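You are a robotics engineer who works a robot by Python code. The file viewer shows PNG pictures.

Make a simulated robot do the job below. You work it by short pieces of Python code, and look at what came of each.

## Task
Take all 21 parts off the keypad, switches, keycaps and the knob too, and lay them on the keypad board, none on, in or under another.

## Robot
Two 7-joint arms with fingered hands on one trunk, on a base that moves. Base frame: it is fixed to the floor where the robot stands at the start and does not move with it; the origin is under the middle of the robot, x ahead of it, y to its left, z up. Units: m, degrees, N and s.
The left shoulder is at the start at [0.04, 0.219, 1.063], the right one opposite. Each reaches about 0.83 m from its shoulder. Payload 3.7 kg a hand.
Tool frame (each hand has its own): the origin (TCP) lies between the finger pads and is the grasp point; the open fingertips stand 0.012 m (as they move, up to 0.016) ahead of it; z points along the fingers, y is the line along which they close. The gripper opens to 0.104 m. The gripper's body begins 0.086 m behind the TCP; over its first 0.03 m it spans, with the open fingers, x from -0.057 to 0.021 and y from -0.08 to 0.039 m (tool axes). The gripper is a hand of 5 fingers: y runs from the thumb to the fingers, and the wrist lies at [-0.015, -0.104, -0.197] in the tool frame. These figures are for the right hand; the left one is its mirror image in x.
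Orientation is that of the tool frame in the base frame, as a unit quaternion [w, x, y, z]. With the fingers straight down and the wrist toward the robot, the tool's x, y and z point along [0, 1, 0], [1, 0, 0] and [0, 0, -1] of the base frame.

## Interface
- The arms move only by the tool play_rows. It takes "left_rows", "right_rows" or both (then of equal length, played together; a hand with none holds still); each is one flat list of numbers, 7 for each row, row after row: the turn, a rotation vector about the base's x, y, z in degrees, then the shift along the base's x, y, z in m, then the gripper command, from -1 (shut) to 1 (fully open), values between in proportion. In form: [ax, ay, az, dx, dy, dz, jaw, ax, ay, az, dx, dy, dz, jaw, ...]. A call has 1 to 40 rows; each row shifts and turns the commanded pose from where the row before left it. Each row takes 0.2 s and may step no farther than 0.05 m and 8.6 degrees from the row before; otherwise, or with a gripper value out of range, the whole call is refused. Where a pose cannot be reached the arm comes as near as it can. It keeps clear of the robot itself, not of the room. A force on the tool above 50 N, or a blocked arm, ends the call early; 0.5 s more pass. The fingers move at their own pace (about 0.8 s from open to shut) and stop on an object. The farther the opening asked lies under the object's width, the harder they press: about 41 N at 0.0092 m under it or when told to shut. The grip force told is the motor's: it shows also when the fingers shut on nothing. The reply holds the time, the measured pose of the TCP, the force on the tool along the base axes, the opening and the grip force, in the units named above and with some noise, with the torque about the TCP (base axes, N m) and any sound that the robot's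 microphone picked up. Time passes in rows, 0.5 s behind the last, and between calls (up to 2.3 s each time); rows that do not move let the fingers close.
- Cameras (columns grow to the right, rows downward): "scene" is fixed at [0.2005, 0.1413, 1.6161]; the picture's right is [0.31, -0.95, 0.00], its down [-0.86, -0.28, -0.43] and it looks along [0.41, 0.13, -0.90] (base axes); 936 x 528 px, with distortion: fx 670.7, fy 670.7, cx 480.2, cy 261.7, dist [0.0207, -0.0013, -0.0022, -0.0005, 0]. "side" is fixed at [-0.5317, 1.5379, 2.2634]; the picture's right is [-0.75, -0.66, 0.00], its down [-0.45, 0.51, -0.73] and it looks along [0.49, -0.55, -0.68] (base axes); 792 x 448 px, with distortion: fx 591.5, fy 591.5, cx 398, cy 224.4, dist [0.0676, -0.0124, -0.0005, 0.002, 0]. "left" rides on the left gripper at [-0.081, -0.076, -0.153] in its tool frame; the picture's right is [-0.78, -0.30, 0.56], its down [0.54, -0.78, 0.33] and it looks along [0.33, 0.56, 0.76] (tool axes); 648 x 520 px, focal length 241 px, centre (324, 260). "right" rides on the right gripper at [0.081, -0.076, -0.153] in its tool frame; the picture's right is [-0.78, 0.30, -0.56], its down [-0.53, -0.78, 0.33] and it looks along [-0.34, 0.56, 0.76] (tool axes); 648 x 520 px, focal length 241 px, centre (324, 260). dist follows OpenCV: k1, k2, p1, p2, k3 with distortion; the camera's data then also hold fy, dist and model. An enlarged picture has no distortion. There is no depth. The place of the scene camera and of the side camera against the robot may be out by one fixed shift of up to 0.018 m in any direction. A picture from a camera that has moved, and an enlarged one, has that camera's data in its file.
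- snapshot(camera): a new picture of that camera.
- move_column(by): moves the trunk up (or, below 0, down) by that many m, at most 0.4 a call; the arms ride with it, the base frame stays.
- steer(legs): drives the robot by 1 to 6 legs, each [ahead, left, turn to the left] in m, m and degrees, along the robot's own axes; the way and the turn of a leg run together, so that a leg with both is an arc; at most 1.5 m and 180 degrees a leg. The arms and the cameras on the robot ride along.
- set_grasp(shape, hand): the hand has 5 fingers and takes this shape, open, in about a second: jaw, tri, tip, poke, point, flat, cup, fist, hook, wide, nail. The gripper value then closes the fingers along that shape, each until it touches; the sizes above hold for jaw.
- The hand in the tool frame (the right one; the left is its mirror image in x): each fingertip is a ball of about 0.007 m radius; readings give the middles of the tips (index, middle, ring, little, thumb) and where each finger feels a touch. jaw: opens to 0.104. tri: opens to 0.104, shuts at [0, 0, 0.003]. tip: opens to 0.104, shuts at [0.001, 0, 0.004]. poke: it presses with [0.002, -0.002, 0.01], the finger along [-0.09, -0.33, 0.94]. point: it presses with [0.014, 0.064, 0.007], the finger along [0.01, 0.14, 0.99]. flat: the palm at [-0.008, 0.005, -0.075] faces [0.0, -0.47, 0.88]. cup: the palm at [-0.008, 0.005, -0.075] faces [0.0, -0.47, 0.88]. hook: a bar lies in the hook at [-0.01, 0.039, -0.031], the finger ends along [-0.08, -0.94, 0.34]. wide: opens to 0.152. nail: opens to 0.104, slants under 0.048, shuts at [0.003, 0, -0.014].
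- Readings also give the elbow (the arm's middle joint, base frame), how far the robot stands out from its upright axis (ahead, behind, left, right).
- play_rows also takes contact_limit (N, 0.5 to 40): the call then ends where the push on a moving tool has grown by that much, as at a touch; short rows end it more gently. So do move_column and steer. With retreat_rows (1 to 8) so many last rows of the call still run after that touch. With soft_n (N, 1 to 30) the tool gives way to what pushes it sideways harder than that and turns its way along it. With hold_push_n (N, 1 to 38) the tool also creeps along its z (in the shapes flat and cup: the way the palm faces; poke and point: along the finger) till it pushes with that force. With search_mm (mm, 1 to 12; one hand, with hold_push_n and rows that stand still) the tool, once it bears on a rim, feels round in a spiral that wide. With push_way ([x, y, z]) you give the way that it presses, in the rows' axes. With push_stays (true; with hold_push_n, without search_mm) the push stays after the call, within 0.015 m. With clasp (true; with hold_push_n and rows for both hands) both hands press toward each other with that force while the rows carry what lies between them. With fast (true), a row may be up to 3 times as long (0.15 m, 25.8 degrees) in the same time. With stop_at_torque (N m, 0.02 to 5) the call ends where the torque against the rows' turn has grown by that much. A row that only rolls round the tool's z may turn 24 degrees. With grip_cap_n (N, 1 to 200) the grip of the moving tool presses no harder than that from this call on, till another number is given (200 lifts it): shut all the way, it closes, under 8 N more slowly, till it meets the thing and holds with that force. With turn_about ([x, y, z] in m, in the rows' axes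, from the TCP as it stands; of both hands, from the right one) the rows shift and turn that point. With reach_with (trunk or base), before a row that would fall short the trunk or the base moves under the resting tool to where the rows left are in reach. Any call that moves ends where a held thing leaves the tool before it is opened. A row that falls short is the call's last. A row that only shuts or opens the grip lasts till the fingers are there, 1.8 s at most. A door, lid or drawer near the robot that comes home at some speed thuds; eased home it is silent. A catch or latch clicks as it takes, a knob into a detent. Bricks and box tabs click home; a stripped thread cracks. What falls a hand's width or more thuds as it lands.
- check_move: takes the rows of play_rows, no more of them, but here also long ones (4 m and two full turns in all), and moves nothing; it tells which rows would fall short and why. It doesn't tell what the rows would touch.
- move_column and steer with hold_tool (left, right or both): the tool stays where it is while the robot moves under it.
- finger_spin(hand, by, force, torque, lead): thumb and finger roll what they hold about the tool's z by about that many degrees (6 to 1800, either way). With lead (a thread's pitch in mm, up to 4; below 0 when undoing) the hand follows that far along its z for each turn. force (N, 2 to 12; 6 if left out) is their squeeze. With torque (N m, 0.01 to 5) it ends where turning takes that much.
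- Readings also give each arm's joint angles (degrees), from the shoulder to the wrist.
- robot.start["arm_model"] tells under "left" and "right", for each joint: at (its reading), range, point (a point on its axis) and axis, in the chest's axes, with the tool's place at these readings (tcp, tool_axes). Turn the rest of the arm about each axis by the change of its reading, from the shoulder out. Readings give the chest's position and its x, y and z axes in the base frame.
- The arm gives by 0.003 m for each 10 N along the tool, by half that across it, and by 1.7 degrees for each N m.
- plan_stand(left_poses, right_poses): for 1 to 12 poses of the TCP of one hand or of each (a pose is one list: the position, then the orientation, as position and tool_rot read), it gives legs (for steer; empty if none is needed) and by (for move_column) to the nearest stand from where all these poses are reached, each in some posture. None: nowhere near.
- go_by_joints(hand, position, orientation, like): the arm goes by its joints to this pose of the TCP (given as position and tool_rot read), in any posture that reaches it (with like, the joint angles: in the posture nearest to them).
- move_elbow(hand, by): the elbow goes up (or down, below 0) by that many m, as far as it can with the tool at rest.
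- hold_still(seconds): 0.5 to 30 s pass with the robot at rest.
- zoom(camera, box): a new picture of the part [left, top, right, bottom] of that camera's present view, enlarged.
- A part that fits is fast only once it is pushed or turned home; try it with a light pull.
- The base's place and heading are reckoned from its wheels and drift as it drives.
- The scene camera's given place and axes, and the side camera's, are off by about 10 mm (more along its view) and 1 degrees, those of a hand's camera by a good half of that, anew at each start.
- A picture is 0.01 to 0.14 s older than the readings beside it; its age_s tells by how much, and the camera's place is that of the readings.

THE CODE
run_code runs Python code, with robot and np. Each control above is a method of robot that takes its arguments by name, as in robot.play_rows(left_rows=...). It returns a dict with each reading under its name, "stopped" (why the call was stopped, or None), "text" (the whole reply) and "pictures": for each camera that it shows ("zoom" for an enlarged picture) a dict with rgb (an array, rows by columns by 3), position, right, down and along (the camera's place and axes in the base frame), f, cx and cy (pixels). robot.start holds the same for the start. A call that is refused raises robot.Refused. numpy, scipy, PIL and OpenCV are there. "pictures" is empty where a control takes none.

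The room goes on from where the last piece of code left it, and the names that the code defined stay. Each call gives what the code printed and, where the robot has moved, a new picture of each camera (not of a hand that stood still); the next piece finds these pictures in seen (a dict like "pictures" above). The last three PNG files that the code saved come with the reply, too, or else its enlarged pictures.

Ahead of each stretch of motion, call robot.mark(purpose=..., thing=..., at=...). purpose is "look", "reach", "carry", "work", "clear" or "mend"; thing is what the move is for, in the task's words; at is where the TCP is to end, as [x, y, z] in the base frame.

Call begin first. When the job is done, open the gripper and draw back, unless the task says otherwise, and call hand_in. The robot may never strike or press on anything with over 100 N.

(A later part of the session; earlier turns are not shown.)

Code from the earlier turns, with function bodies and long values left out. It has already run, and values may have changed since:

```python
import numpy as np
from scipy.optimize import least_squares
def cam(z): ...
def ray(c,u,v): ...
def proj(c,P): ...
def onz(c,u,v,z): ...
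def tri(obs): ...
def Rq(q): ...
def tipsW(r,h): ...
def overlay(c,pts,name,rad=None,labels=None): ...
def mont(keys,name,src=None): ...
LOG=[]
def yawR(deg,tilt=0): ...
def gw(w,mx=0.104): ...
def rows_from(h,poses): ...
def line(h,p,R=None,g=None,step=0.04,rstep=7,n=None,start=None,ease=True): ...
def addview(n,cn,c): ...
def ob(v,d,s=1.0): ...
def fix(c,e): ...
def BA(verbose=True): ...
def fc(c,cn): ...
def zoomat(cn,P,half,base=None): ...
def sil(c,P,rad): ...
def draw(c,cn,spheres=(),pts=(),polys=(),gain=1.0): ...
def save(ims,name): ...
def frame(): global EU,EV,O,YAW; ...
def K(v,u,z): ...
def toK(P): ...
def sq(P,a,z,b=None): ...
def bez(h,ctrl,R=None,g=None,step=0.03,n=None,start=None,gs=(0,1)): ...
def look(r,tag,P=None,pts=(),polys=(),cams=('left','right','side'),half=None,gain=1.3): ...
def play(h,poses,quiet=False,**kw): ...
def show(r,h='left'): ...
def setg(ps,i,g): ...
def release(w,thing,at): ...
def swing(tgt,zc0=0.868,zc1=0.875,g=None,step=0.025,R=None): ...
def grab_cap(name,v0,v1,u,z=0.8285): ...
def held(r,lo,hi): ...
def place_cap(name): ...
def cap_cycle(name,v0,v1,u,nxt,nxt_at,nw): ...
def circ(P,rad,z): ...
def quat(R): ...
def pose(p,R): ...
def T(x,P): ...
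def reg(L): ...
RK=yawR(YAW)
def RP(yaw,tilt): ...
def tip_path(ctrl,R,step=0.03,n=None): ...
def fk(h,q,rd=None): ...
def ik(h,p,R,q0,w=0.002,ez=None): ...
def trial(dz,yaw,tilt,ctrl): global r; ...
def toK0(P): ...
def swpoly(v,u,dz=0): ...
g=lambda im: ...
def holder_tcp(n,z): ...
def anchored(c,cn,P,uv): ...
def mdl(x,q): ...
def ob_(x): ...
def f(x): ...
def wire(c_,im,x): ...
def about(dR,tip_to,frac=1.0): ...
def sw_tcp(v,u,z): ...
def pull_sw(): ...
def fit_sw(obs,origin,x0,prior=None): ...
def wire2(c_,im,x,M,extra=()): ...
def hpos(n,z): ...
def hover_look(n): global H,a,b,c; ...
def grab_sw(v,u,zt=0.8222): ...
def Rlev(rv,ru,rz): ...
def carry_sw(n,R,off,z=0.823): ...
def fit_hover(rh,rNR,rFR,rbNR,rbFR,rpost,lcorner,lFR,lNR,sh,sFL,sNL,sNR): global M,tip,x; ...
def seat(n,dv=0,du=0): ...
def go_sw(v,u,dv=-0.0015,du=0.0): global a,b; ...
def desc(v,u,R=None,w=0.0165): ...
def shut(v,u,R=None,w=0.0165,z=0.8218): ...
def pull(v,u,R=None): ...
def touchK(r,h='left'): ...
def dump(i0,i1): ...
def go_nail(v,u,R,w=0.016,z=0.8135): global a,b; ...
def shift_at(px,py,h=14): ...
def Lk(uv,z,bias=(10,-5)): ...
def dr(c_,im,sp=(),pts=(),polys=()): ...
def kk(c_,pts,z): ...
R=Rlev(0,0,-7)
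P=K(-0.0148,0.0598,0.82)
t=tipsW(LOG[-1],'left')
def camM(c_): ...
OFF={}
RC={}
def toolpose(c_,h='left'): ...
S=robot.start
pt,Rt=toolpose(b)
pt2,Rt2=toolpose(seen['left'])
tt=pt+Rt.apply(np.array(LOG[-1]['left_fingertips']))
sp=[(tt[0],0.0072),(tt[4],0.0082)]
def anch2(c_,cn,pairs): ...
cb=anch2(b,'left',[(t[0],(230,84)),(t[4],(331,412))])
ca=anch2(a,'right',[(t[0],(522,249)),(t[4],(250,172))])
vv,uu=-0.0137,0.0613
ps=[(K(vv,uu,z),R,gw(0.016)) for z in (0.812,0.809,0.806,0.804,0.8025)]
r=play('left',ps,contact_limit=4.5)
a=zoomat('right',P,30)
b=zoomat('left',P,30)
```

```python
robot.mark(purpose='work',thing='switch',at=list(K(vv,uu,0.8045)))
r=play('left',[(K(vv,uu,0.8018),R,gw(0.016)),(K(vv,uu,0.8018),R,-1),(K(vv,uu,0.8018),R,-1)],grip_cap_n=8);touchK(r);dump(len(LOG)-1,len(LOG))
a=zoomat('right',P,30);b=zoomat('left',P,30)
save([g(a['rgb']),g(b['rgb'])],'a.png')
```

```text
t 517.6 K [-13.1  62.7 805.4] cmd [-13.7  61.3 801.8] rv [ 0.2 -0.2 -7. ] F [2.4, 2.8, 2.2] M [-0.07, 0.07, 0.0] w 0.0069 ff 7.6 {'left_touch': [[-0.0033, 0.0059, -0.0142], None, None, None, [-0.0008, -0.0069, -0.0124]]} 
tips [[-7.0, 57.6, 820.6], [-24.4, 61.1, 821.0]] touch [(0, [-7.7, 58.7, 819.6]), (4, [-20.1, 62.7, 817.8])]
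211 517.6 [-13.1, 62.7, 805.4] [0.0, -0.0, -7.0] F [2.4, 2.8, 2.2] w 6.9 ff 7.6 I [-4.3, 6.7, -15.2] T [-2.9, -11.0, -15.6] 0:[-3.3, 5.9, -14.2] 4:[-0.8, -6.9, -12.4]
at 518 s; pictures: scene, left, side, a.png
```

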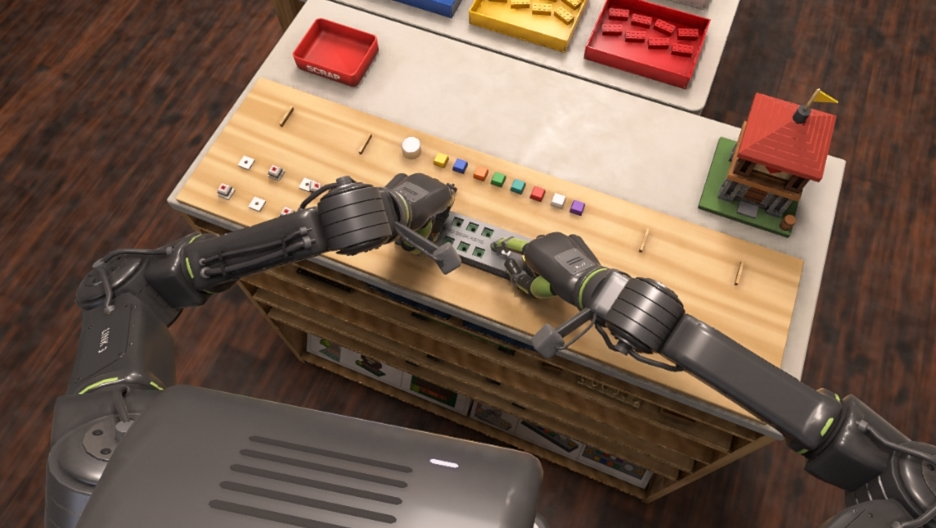

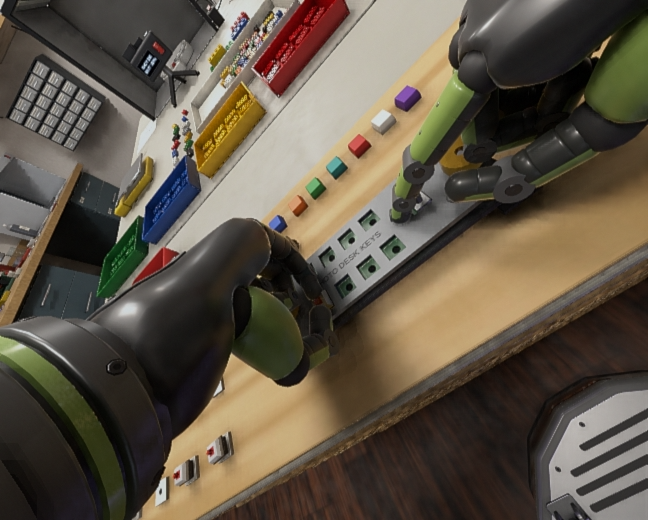

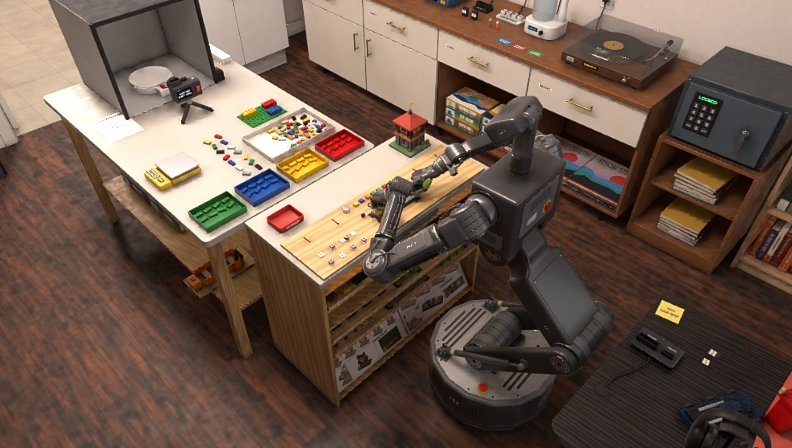

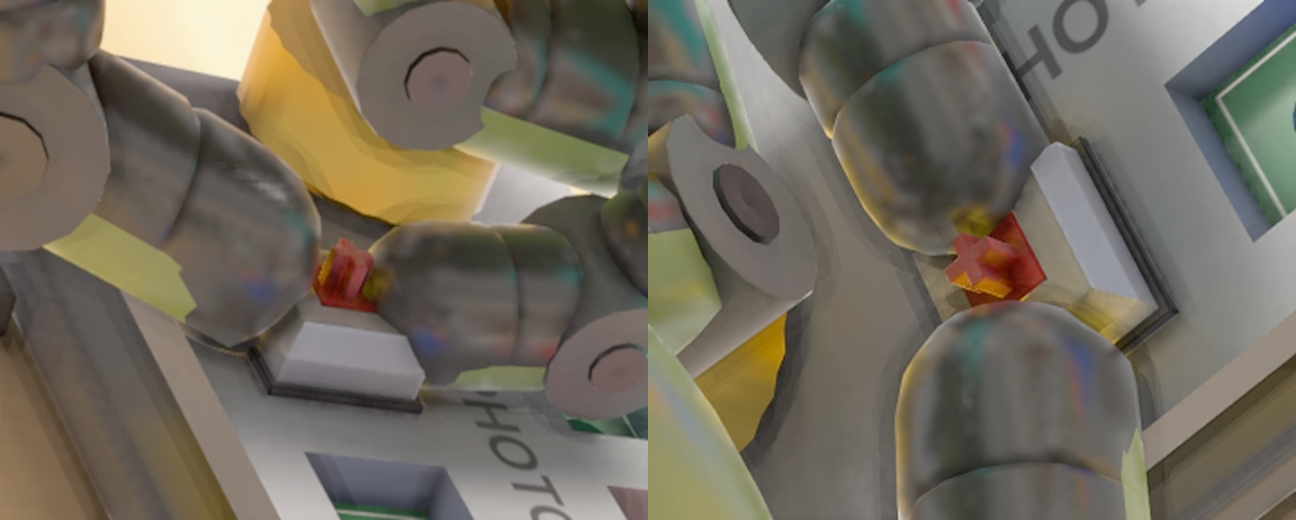

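```python
robot.mark(purpose='work',thing='switch',at=list(K(vv,uu,0.808)))
r=play('left',[(K(vv,uu,z),R,-1) for z in (0.8035,0.8052,0.8068,0.808)],grip_cap_n=8);touchK(r);dump(len(LOG)-1,len(LOG))
a=zoomat('right',P,30);b=zoomat('left',P,30)
save([g(a['rgb']),g(b['rgb'])],'a.png')
```

```text
t 518.9 K [-13.3  62.5 807.3] cmd [-13.7  61.3 808. ] rv [ 0.2  0.2 -7. ] F [1.4, 0.1, -5.1] M [0.1, 0.05, 0.03] w 0.0015 ff 4.4 {} 
tips [[-7.0, 57.8, 821.7], [-22.5, 60.5, 822.0]] touch []
212 518.9 [-13.3, 62.5, 807.3] [0.0, 0.0, -7.0] F [1.4, 0.1, -5.1] w 1.5 ff 4.4 I [-3.9, 6.8, -14.4] T [-3.1, -8.9, -14.7]
at 519 s; pictures: scene, left, side, a.png
```

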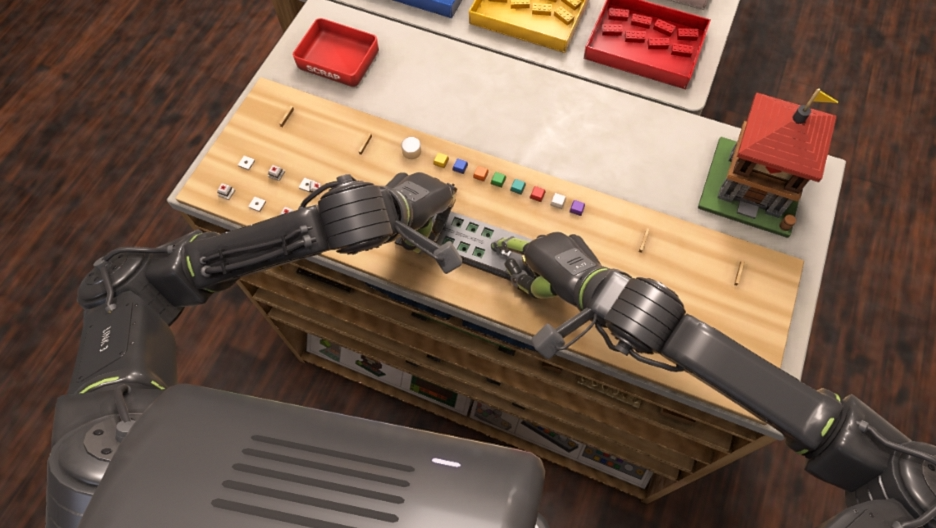

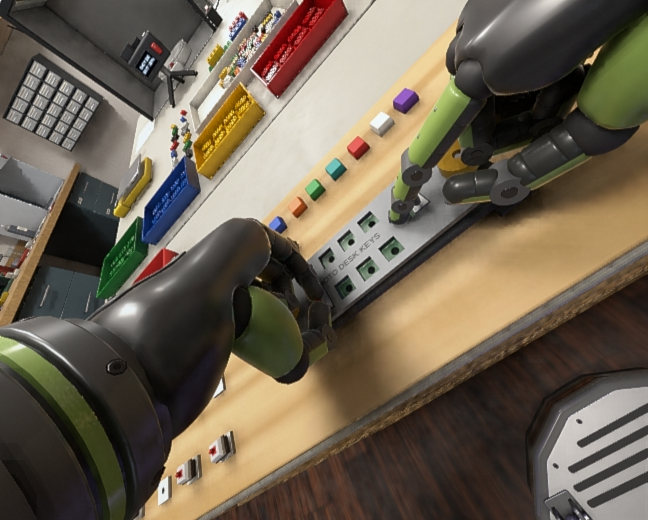

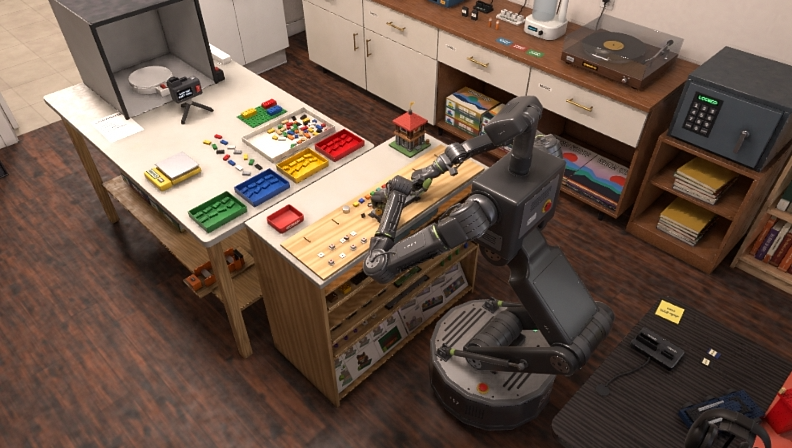

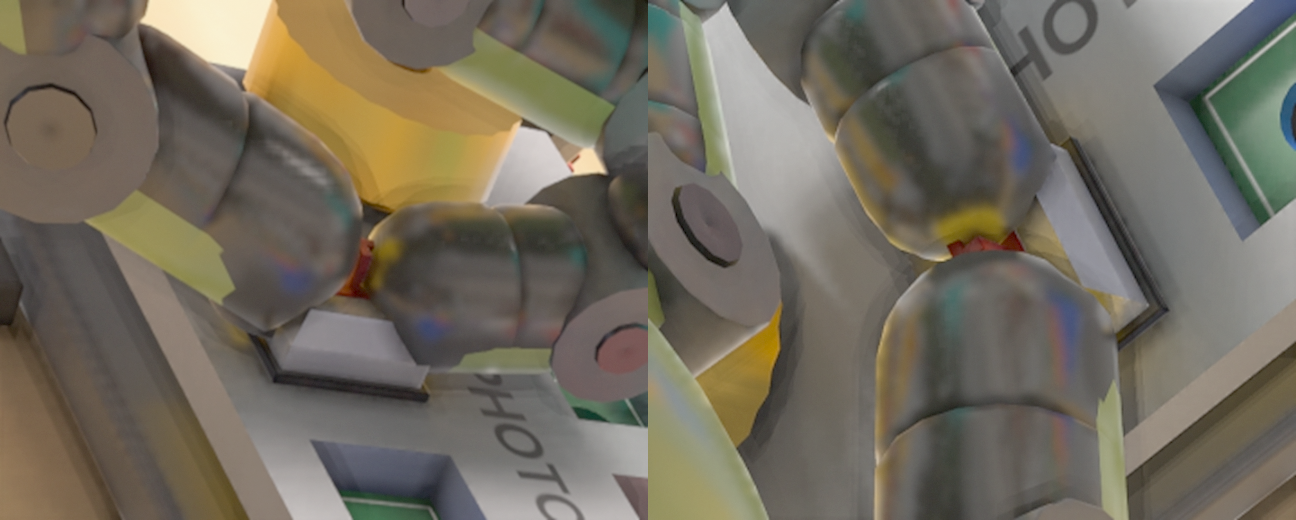

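```python
robot.mark(purpose='work',thing='switch',at=list(K(vv,uu,0.812)))
r=play('left',[(K(vv,uu,z),R,-1) for z in (0.8095,0.811,0.8122)],grip_cap_n=8);touchK(r);dump(len(LOG)-1,len(LOG));show(r,'right')
a=zoomat('right',P,30);b=zoomat('left',P,30)
save([g(a['rgb']),g(b['rgb'])],'a.png')
```

```text
t 520.0 K [-11.9  60.2 811.8] cmd [-13.7  61.3 812.2] rv [ 0.2  0.2 -7.1] F [5.0, -8.1, -5.6] M [-0.11, 0.0, 0.06] w 0.0 ff 7.8 {} 
tips [[-8.2, 54.6, 825.6], [-17.0, 59.7, 827.9]] touch []
213 520.0 [-11.9, 60.2, 811.8] [0.0, 0.0, -7.0] F [5.0, -8.1, -5.6] w 0.0 ff 7.8 I [-5.0, 4.4, -13.8] T [-1.1, -5.0, -16.1]  
t 520.0 K [-30.1 -83.2 800.1] cmd [-30.7 -79.6 798.9] rv [15.  -7.9 49.7] F [-3.6, -12.3, 16.8] M [1.28, -0.82, -0.17] w 0.0 ff 0.0 {}
at 520 s; pictures: scene, left, side, a.png
```

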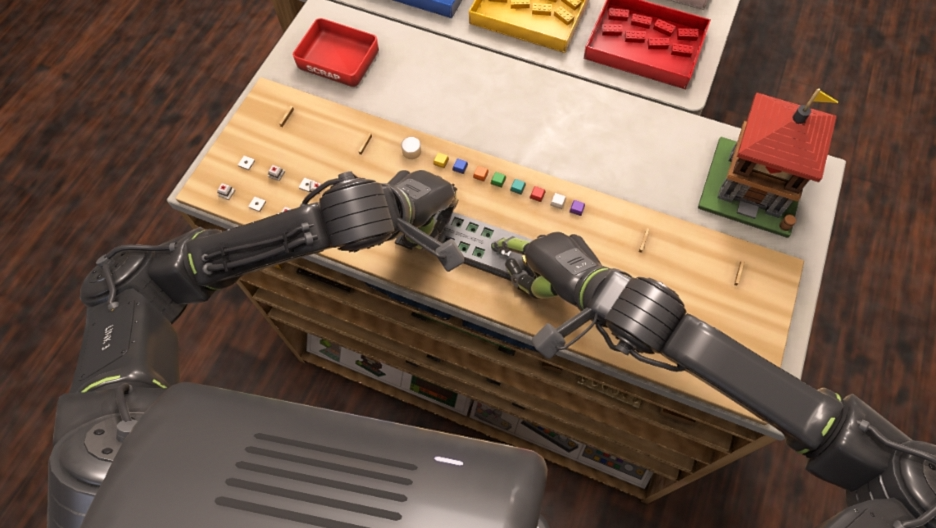

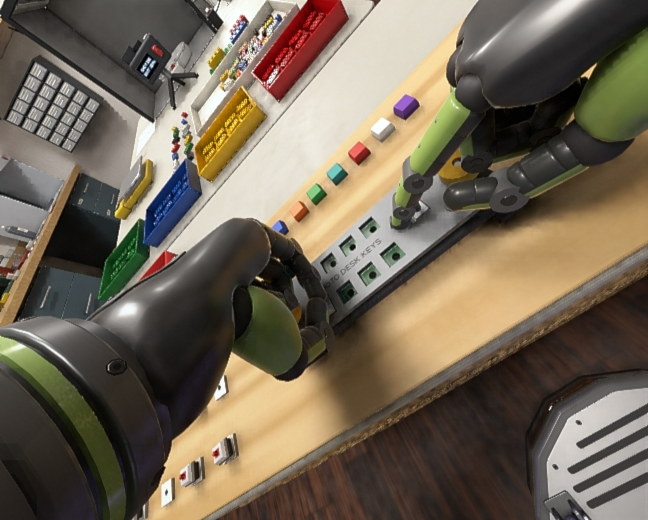

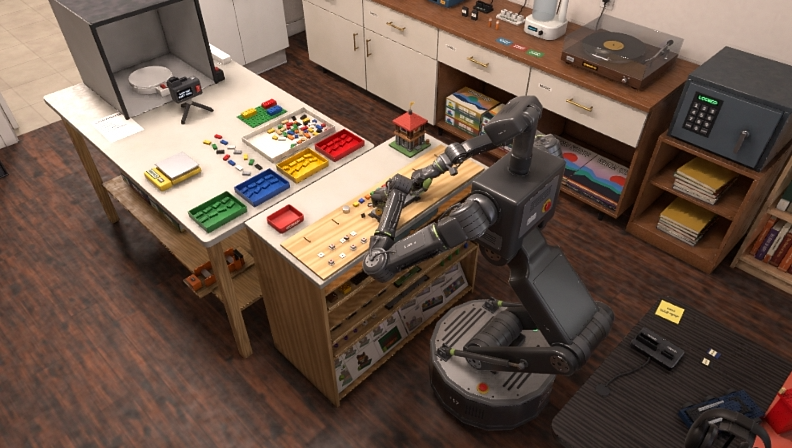

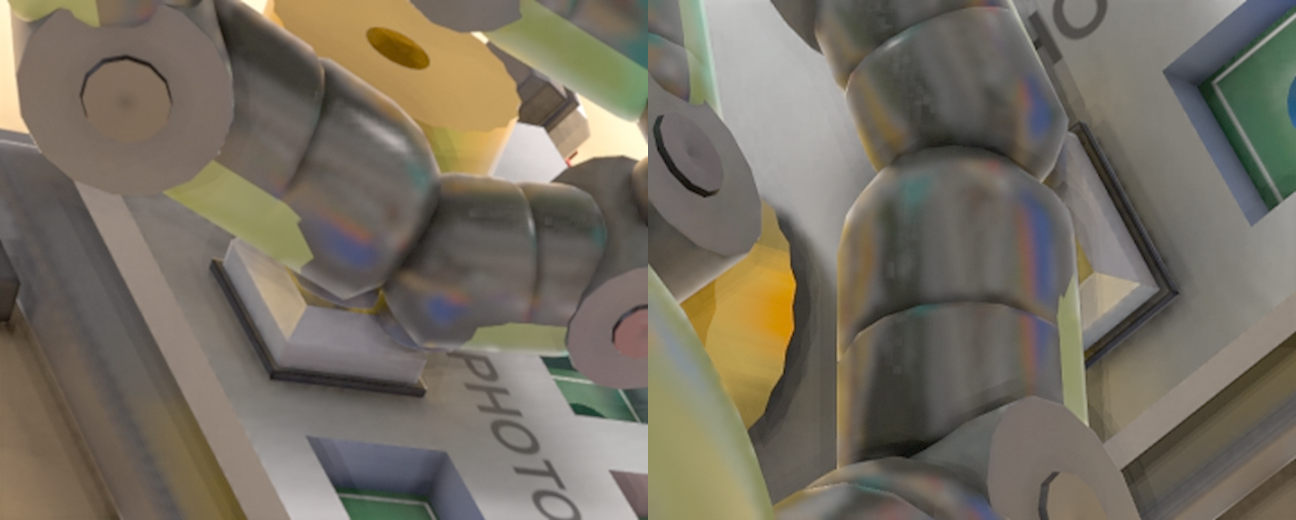

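```python
robot.mark(purpose='work',thing='switch',at=list(K(vv,uu,0.815)))
r=play('left',[(K(vv,uu,z),R,-1) for z in (0.8137,0.8152)],grip_cap_n=8);touchK(r);dump(len(LOG)-1,len(LOG));show(r,'right')
a=zoomat('right',P,30);b=zoomat('left',P,30)
save([g(a['rgb']),g(b['rgb'])],'a.png')
```

```text
t 521.1 K [-13.5  64.3 816.1] cmd [-13.5  64.3 816.1] rv [ 0.2  0.2 -7. ] F [0.2, 1.4, 0.4] M [-0.03, -0.03, -0.03] w 0.0 ff 8.6 {} STOP stopped in row 2 (left hand): the held thing left the tool; the commanded pose is now the measured one
tips [[-12.5, 59.5, 830.2], [-17.5, 62.7, 832.6]] touch []
214 521.1 [-13.5, 64.3, 816.1] [0.0, 0.0, -7.0] F [0.2, 1.4, 0.4] w 0.0 ff 8.6 I [-4.6, 1.6, -14.1] T [-2.0, -3.8, -16.5]  
t 521.1 K [-29.7 -80.  799.9] cmd [-30.7 -79.6 798.9] rv [14.8 -7.6 49.7] F [1.7, 1.1, 6.9] M [-0.31, 0.04, 0.09] w 0.0 ff 0.1 {'right_touch': [[0.0107, 0.0709, 0.0035], None, None, None, None]} STOP stopped in row 2 (left hand): the held thing left the tool; the commanded pose is now the measured one
at 521 s; pictures: scene, left, side, a.png
```

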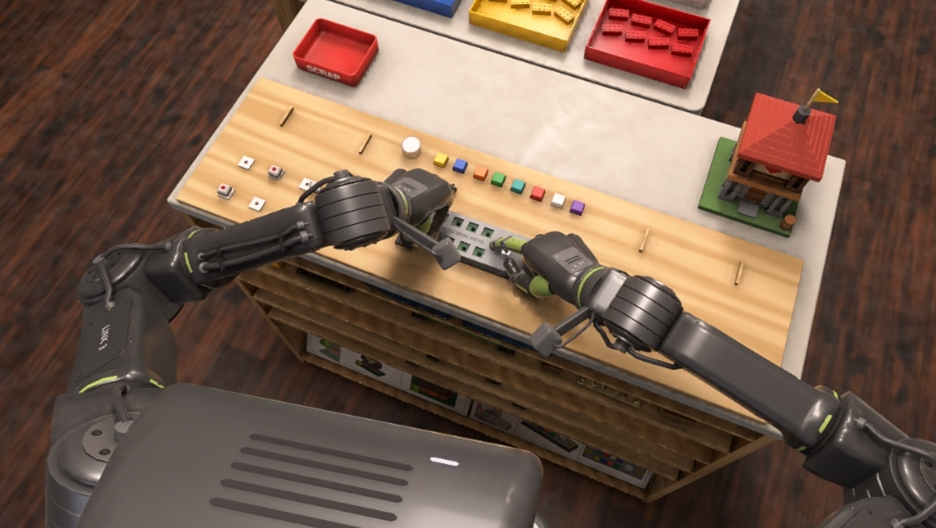

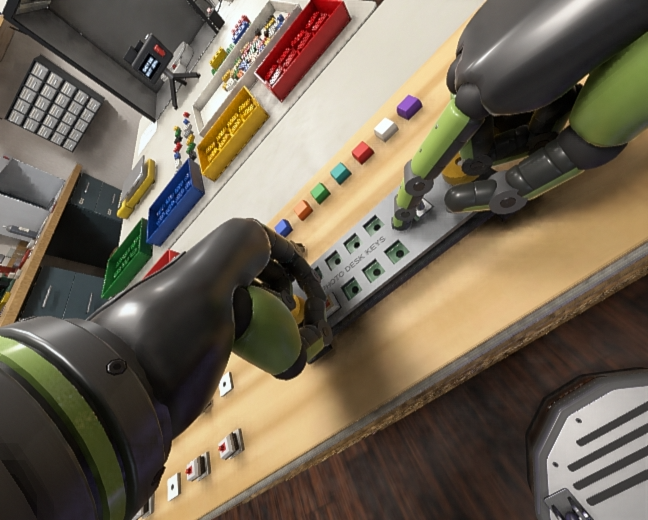

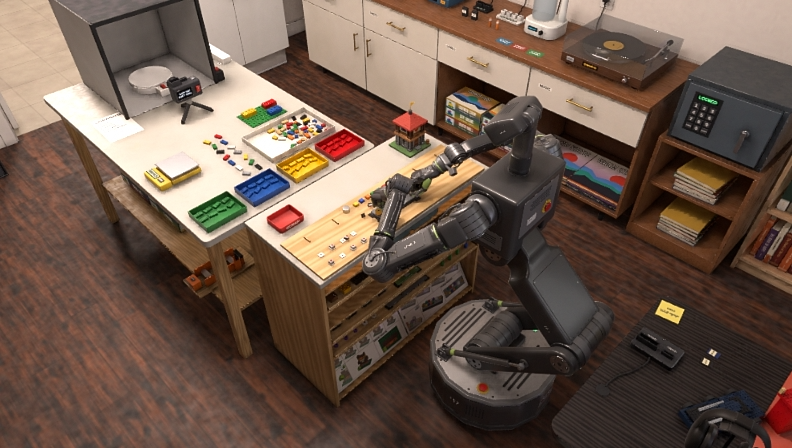

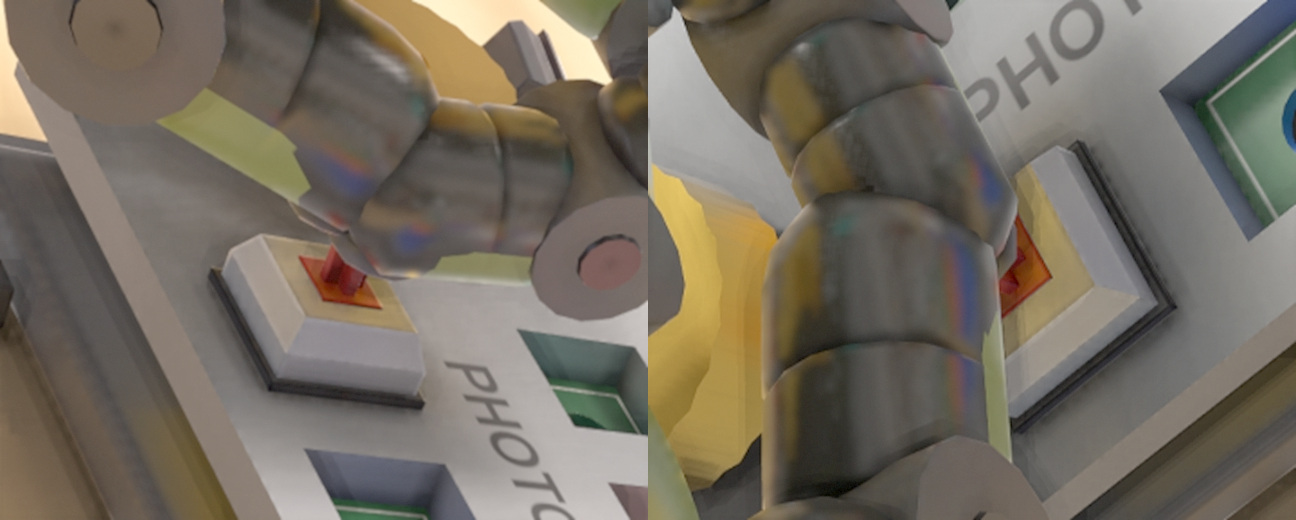

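```python
dump(81,86);dump(144,147);dump(161,163);dump(182,184);dump(210,212)
print(LOG[83]['text'])
```

```text
81 144.9 [16.7, -8.9, 814.8] [0.0, -0.0, 0.0] F [0.1, -0.2, -0.4] w 18.9 ff 0.0 I [-2.5, 15.6, -13.9] T [-2.7, -16.4, -14.8]  
82 146.7 [16.1, -10.5, 804.7] [0.0, -0.0, 0.0] F [0.4, 0.4, 2.2] w 19.6 ff 0.0 I [-3.1, 17.8, -13.2] T [-2.9, -18.7, -15.6] 0:[1.9, 13.0, -6.6] 4:[-0.1, -16.0, -6.2] 
83 148.3 [18.3, -9.7, 805.3] [0.0, -0.0, 0.0] F [2.2, 1.0, 2.1] w 13.5 ff 17.9 I [-3.2, 16.2, -12.6] T [-3.1, -9.8, -17.2] 0:[0.9, 9.9, -7.0] 4:[-1.7, -5.5, -13.2] pop
84 149.7 [17.7, -9.0, 807.0] [-0.0, -0.0, -0.0] F [4.3, -1.0, -0.2] w 8.9 ff 9.2 I [-2.4, 10.6, -14.6] T [-2.5, -8.9, -17.1] 0:[-0.9, 5.8, -8.9] 4:[-5.0, -5.0, -12.7] 
85 151.9 [17.1, -11.3, 821.5] [0.0, 0.0, -0.0] F [0.0, -0.8, 0.2] w 7.4 ff 9.1 I [-2.5, 11.1, -13.8] T [-2.5, -8.9, -17.1] 0:[-0.5, 5.3, -9.5] 4:[-3.1, -4.8, -11.7] 
144 257.2 [17.4, 39.0, 816.5] [0.0, 2.0, -9.0] F [0.2, 0.2, -0.3] w 21.9 ff 0.0 I [-2.3, 17.5, -14.3] T [-2.3, -18.6, -15.0]  
145 258.7 [20.5, 40.1, 806.8] [0.0, 2.0, -9.0] F [0.2, -0.2, 0.2] w 21.9 ff 0.0 I [-2.3, 17.5, -14.3] T [-2.3, -18.6, -15.0] 4:[-5.7, -28.2, -11.5] 
146 260.6 [20.3, 39.6, 807.2] [0.0, 2.0, -9.0] F [-0.5, -0.2, 1.2] w 7.2 ff 6.9 I [-3.6, 8.4, -16.3] T [-3.2, -9.5, -17.0] 0:[-4.4, 4.4, -13.9] 4:[-3.0, -6.4, -14.7] pop
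161 313.7 [-14.9, 14.9, 805.5] [-0.0, -0.0, 0.0] F [0.9, 0.7, 4.4] w 14.4 ff 0.1 I [-2.4, 14.0, -14.2] T [-3.6, -14.7, -14.5] 0:[-5.5, 12.5, -6.8] 4:[1.2, -10.2, -6.7] 
162 321.0 [-13.5, 15.3, 804.1] [-0.0, -0.0, 0.0] F [2.0, 2.5, 4.6] w 5.7 ff 5.2 I [-4.5, 7.9, -15.3] T [-2.6, -8.9, -16.1] 0:[-4.9, 5.9, -12.7] 4:[-3.9, -5.5, -11.4] 
182 413.1 [-11.0, 38.5, 804.7] [-0.0, -0.0, -7.0] F [-0.5, 2.1, 5.8] w 16.7 ff 0.0 I [-2.6, 15.2, -13.6] T [-2.3, -16.5, -14.6]  
183 414.9 [-11.9, 37.7, 804.3] [-0.0, -0.0, -7.0] F [1.6, 1.4, 5.5] w 5.9 ff 5.1 I [-3.9, 6.3, -15.3] T [-3.3, -9.8, -16.3] 0:[-5.4, 5.4, -14.6] 4:[-2.6, -6.7, -15.3] pop
210 516.5 [-13.2, 62.6, 804.8] [0.0, -0.0, -7.0] F [0.5, 0.6, 1.5] w 16.7 ff 0.2 I [-2.7, 15.4, -14.3] T [-3.2, -15.9, -15.6] 0:[-6.1, 14.0, -7.4] 
211 517.6 [-13.1, 62.7, 805.4] [0.0, -0.0, -7.0] F [2.4, 2.8, 2.2] w 6.9 ff 7.6 I [-4.3, 6.7, -15.2] T [-2.9, -11.0, -15.6] 0:[-3.3, 5.9, -14.2] 4:[-0.8, -6.9, -12.4] 
t: 148.3
left_position: [0.6109, 0.2815, 0.8053]
left_tool_rot: [0.0, 0.73, 0.683, 0.001]
left_force: [2.2, 1.0, 2.1]
left_mean force: [1.14, -0.08, 1.54]
left_moment: [0.03, -0.04, -0.07]
left_grip_width: 0.0135
left_finger_force: 17.9
left_shape: nail
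left_fingertips: [[-0.0032, 0.0162, -0.0126], [0.0089, -0.0034, -0.0549], [0.0245, -0.0069, -0.0624], [0.0356, -0.0072, -0.0669], [-0.0031, -0.0098, -0.0172]]
left_touch: [[0.0009, 0.0099, -0.007], -, -, -, [-0.0017, -0.0055, -0.0132]]
left_joint angles: [54.2, 26.7, -60.8, 114.0, 29.1, -95.8, 61.7]
left_elbow: [0.4154, 0.5653, 0.9039]
right_position: [0.5545, 0.1605, 0.7979]
right_tool_rot: [-0.053, 0.365, 0.907, 0.202]
right_force: [-2.4, -4.9, 11.4]
right_mean force: [-3.73, -8.46, 12.45]
right_still pressing with: 14
right_moment: [0.72, -0.53, -0.08]
right_grip_width: 0.0001
right_finger_force: 0.0
right_shape: point
right_fingertips: [[0.0156, 0.0685, -0.0032], [-0.0099, -0.0068, -0.057], [-0.0251, -0.0089, -0.063], [-0.0371, -0.0105, -0.0674], [0.0176, 0.0301, -0.0274]]
right_touch: [[0.0122, 0.0755, 0.0007], -, -, -, -]
right_joint angles: [59.7, 55.9, -80.1, 121.0, -124.0, 28.4, -149.4]
right_elbow: [0.3419, -0.2531, 0.9717]
left joints allow a turn about the tool's z of: [220.0, -110.0]
trunk travel left (down, up): [-0.304, 0.167]
robot x, y, heading: [0.1319, 0.2176, -0.4]
stands out: [0.536, 0.397, 0.417, 0.538]
chest position: [0.1313, 0.2181, 1.0669]
chest axes: [[1.0, -0.0011, -0.0001], [0.0011, 1.0, 0.001], [0.0001, -0.001, 1.0]]
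heard: pop
stopped in row 3 (left hand): the held thing left the tool; the commanded pose is now the measured one
at 521 s; pictures: none, as the robot has not moved
```

```python
vv,uu=-0.0135,0.0618
robot.mark(purpose='mend',thing='switch',at=list(K(vv,uu,0.8045)))
R=Rlev(0,-1,-5)
r=play('left',[(K(vv,uu,0.8165),R,gw(0.016))]*2,quiet=True)
if r['stopped']: r=play('left',[(K(vv,uu,0.8165),R,gw(0.016))]*2,quiet=True)
ps=[(K(vv,uu,z),R,gw(0.016)) for z in (0.812,0.808,0.805,0.803,0.8015,0.8003)]
r=play('left',ps,contact_limit=6.5);touchK(r);dump(len(LOG)-1,len(LOG));show(r,'right')
a=zoomat('right',P,24);b=zoomat('left',P,30)
save([g(a['rgb']),g(b['rgb'])],'a.png')
```

```text
t 524.1 K [-12.5  60.  805. ] cmd [-13.5  61.8 805. ] rv [-0.  -1.1 -5.1] F [0.5, 2.5, 6.5] M [-0.03, -0.13, 0.08] w 0.0156 ff 0.0 {} STOP stopped in row 6 (left hand): the force on the tool changed by as much as was asked; the commanded pose now lies on the row's line, as far along as the tool got
tips [[1.7, 56.0, 819.4], [-29.5, 59.3, 820.6]] touch []
216 524.1 [-12.5, 60.0, 805.0] [-0.0, -1.0, -5.0] F [0.5, 2.5, 6.5] w 15.6 ff 0.0 I [-2.7, 14.8, -14.1] T [-2.2, -16.5, -15.9]  
t 524.1 K [-30.7 -81.1 798.2] cmd [-30.7 -79.6 798.9] rv [14.9 -8.  49.7] F [-5.9, -12.2, 21.6] M [1.81, -1.19, -0.23] w 0.0 ff 0.0 {} STOP stopped in row 6 (left hand): the force on the tool changed by as much as was asked; the commanded pose now lies on the row's line, as far along as the tool got
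at 524 s; pictures: scene, left, side, a.png
```

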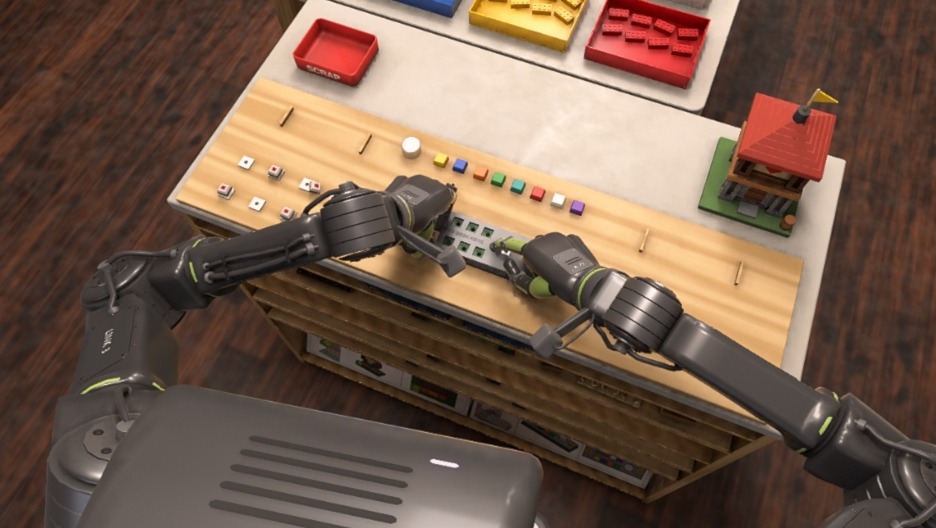

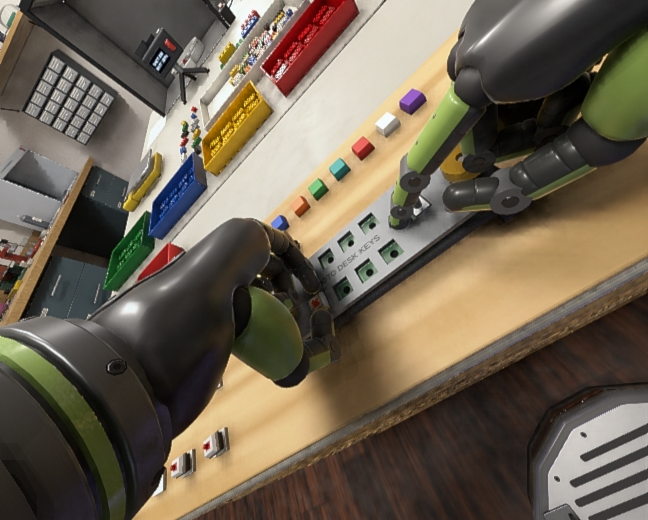

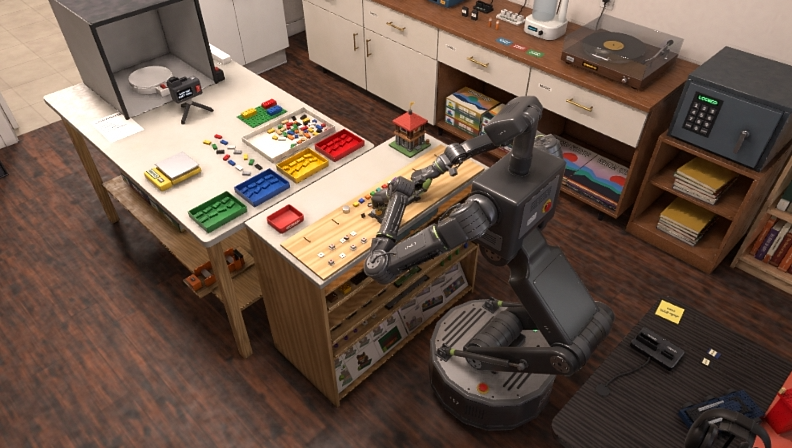

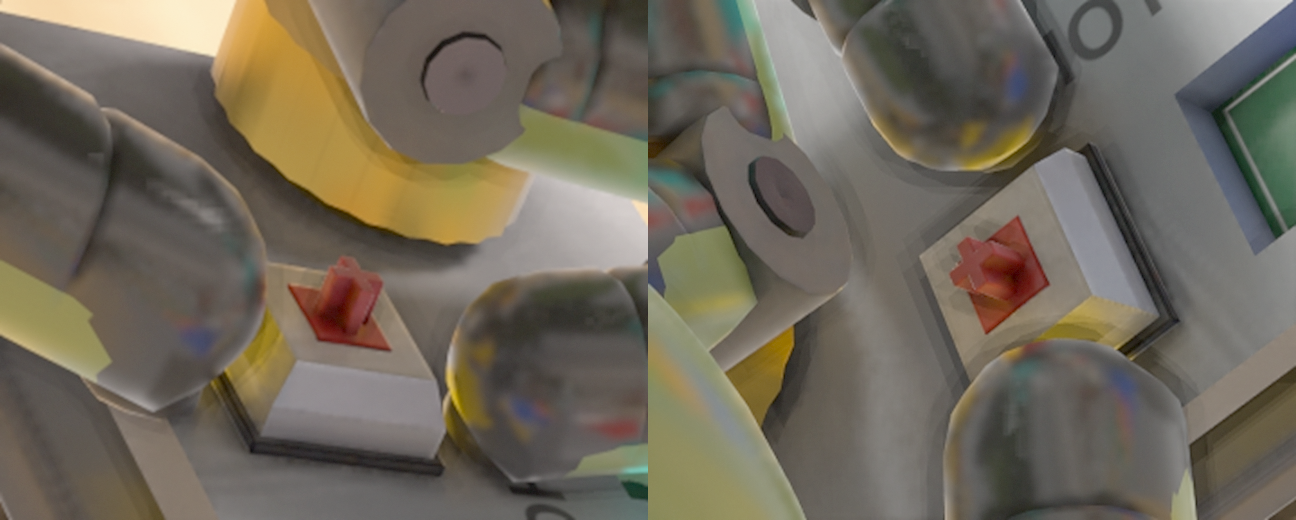

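```python
robot.mark(purpose='work',thing='switch',at=list(K(vv,uu,0.8045)))
r=play('left',[(K(vv,uu,0.802),R,gw(0.016)),(K(vv,uu,0.8015),R,-1),(K(vv,uu,0.8015),R,-1)],grip_cap_n=13);touchK(r);dump(len(LOG)-1,len(LOG));show(r,'right')
a=zoomat('right',P,26);b=zoomat('left',P,30)
save([g(a['rgb']),g(b['rgb'])],'a.png')
```

```text
t 525.5 K [-13.8  61.2 802.3] cmd [-13.5  61.8 801.5] rv [-0.  -1.1 -5.1] F [-1.6, 0.7, 7.6] M [-0.09, 0.05, 0.01] w 0.0085 ff 9.0 {'left_touch': [[-0.0054, 0.0045, -0.0156], None, None, None, [-0.0037, -0.0058, -0.0157]], 'heard': 'pop'} 
tips [[-7.7, 55.4, 818.5], [-23.1, 58.7, 819.7]] touch [(0, [-10.1, 55.4, 818.0]), (4, [-20.2, 58.0, 817.9])]
217 525.5 [-13.8, 61.2, 802.3] [-0.0, -1.0, -5.0] F [-1.6, 0.7, 7.6] w 8.5 ff 9.0 I [-5.2, 6.9, -16.1] T [-3.3, -8.7, -17.6] 0:[-5.4, 4.5, -15.6] 4:[-3.7, -5.8, -15.7] pop
t 525.5 K [-30.5 -81.1 798. ] cmd [-30.7 -79.6 798.9] rv [14.8 -7.8 49.8] F [1.9, 1.3, 9.4] M [-0.26, 0.02, 0.06] w 0.0 ff 0.0 {'right_touch': [[0.0111, 0.0702, 0.0031], None, None, None, None], 'heard': 'pop'}
at 526 s; pictures: scene, left, side, a.png
```

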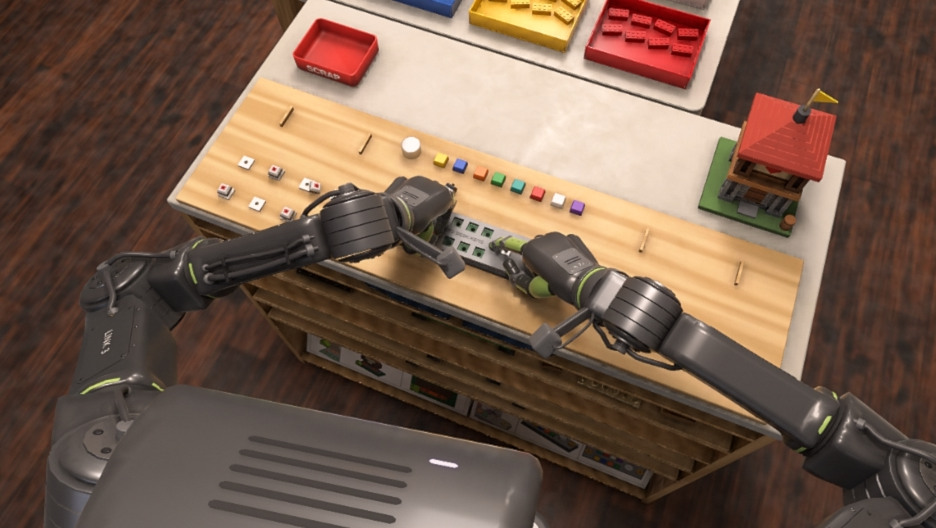

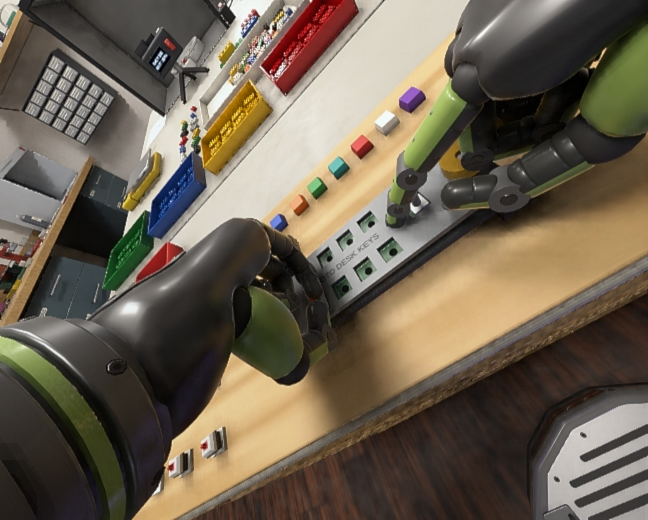

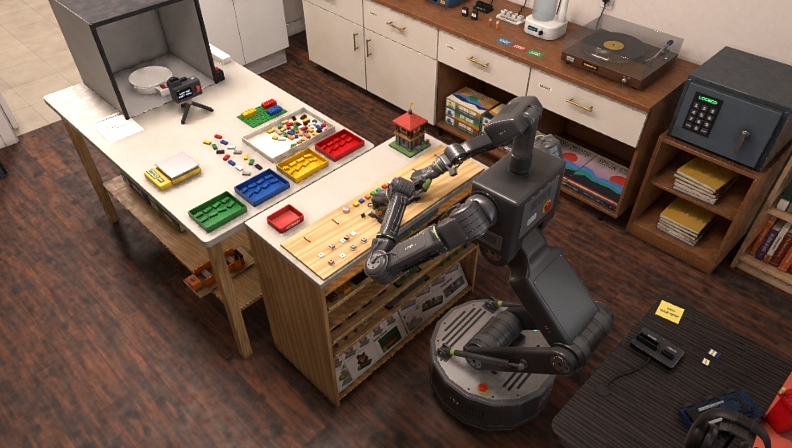

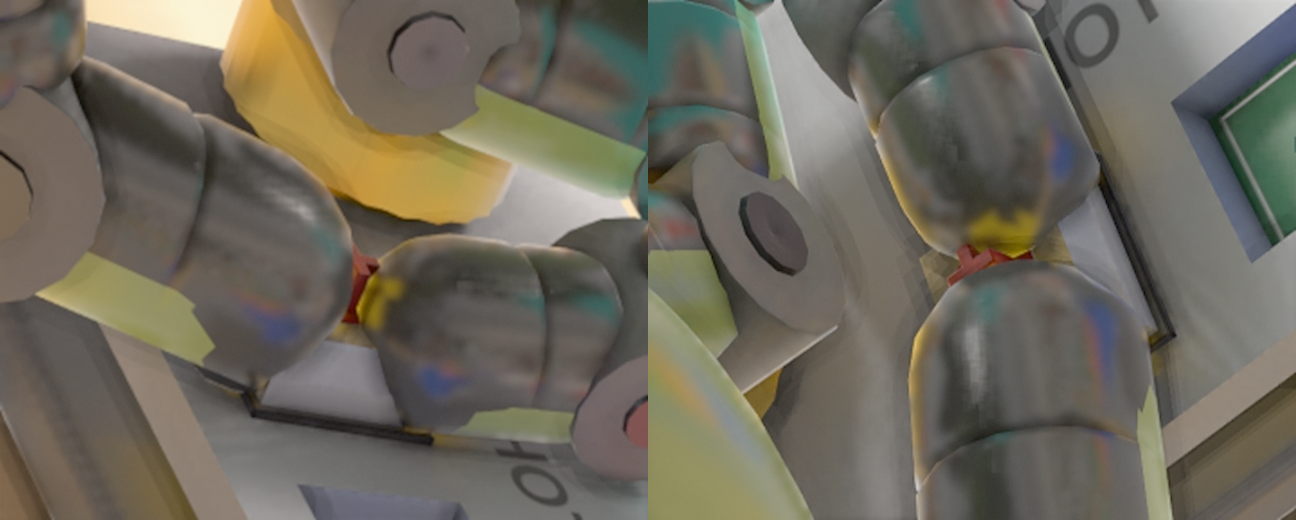

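```python
vv,uu=-0.0135,0.0630
robot.mark(purpose='work',thing='switch',at=list(K(vv,uu,0.8045)))
R=Rlev(0,-0.5,-5)
r=play('left',[(K(vv,uu-0.001,0.803),R,gw(0.016)),(K(vv,uu,0.8045),R,gw(0.016)),(K(vv,uu,0.8045),R,gw(0.016)),(K(vv,uu,0.802),R,gw(0.016))]);touchK(r);dump(len(LOG)-1,len(LOG))
a=zoomat('right',P,26);b=zoomat('left',P,30)
save([g(a['rgb']),g(b['rgb'])],'a.png')
```

```text
t 526.9 K [-13.7  62.3 803.5] cmd [-13.5  63.  802. ] rv [-0.2 -1.  -5. ] F [0.7, -0.5, 3.8] M [-0.03, 0.09, -0.03] w 0.0183 ff 11.2 {'left_touch': [[-0.0061, 0.0146, -0.0086], None, None, None, [0.0002, -0.014, -0.0092]]} 
tips [[0.8, 57.8, 817.9], [-29.8, 61.6, 819.9]] touch [(0, [0.2, 54.9, 812.4]), (4, [-27.8, 63.7, 812.5])]
218 526.9 [-13.7, 62.3, 803.5] [-0.0, -1.0, -5.0] F [0.7, -0.5, 3.8] w 18.3 ff 11.2 I [-3.2, 15.1, -14.1] T [-2.1, -15.7, -16.7] 0:[-6.1, 14.6, -8.6] 4:[0.2, -14.0, -9.2]
at 527 s; pictures: scene, left, side, a.png
```

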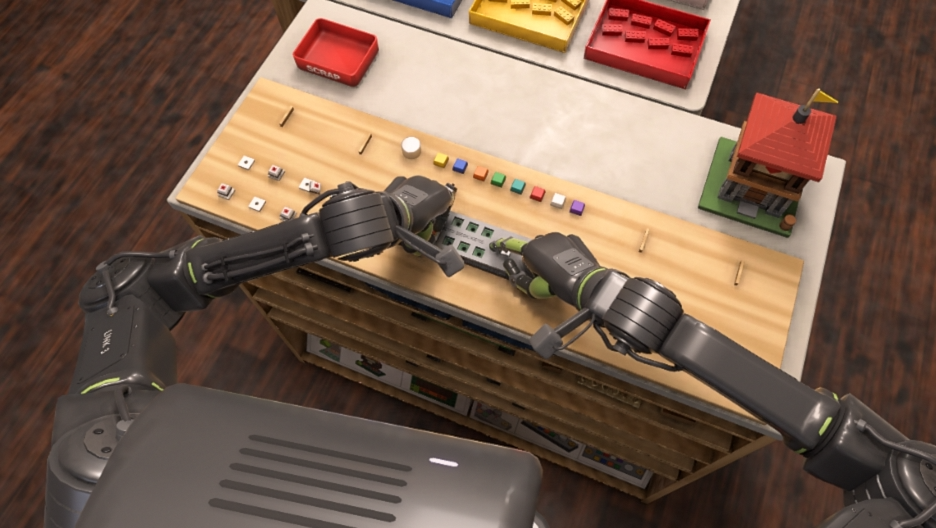

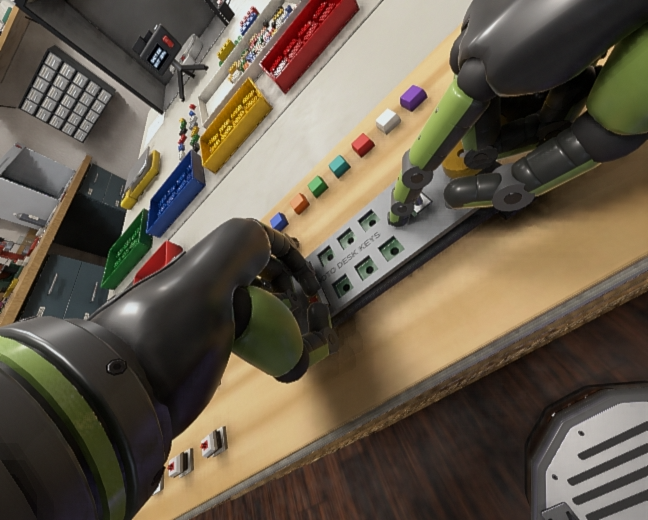

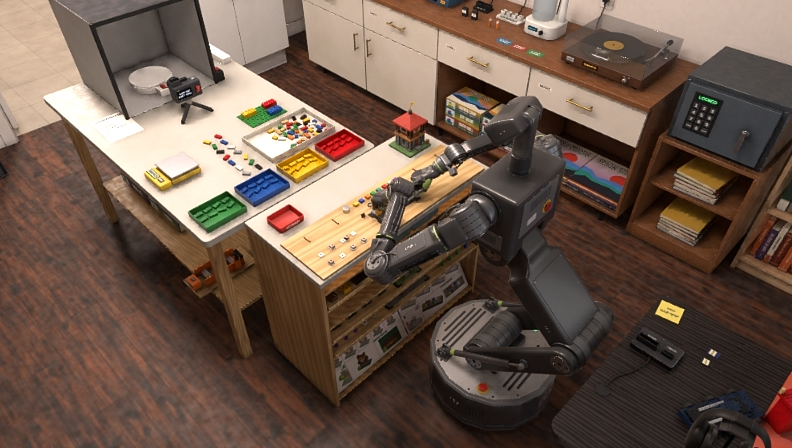

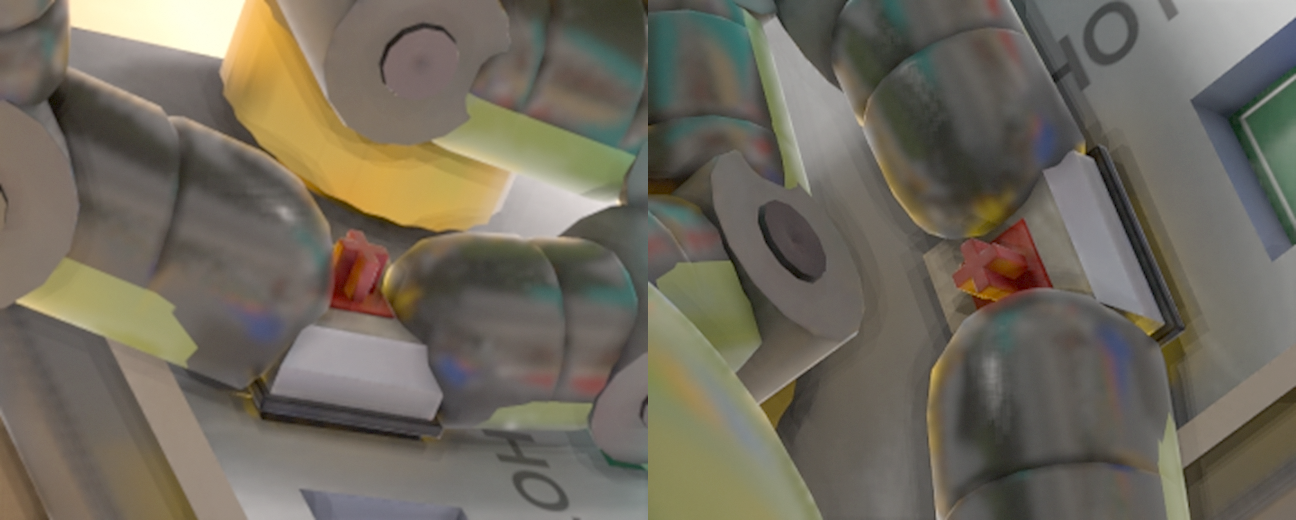

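```python
r=robot.hold_still(seconds=0.5);LOG.append(r);show(r);touchK(r);dump(len(LOG)-1,len(LOG))
a=zoomat('right',P,26);b=zoomat('left',P,30)
save([g(a['rgb']),g(b['rgb'])],'a.png')
```

```text
t 527.7 K [-13.7  62.2 803.7] cmd [-13.5  63.  802. ] rv [-0.3 -1.  -5. ] F [1.2, 1.3, 5.2] M [0.01, 0.04, 0.01] w 0.0144 ff 1.2 {'left_touch': [[-0.0062, 0.0122, -0.0082], None, None, None, [0.0014, -0.0104, -0.0077]]} 
tips [[-0.6, 57.8, 817.3], [-28.6, 59.9, 819.9]] touch [(0, [-2.2, 55.0, 812.1]), (4, [-24.1, 64.5, 811.2])]
219 527.7 [-13.7, 62.2, 803.7] [-0.0, -1.0, -5.0] F [1.2, 1.3, 5.2] w 14.4 ff 1.2 I [-3.2, 13.7, -13.3] T [-3.6, -14.4, -16.5] 0:[-6.2, 12.2, -8.2] 4:[1.4, -10.4, -7.7]
at 528 s; pictures: scene, side, a.png
```

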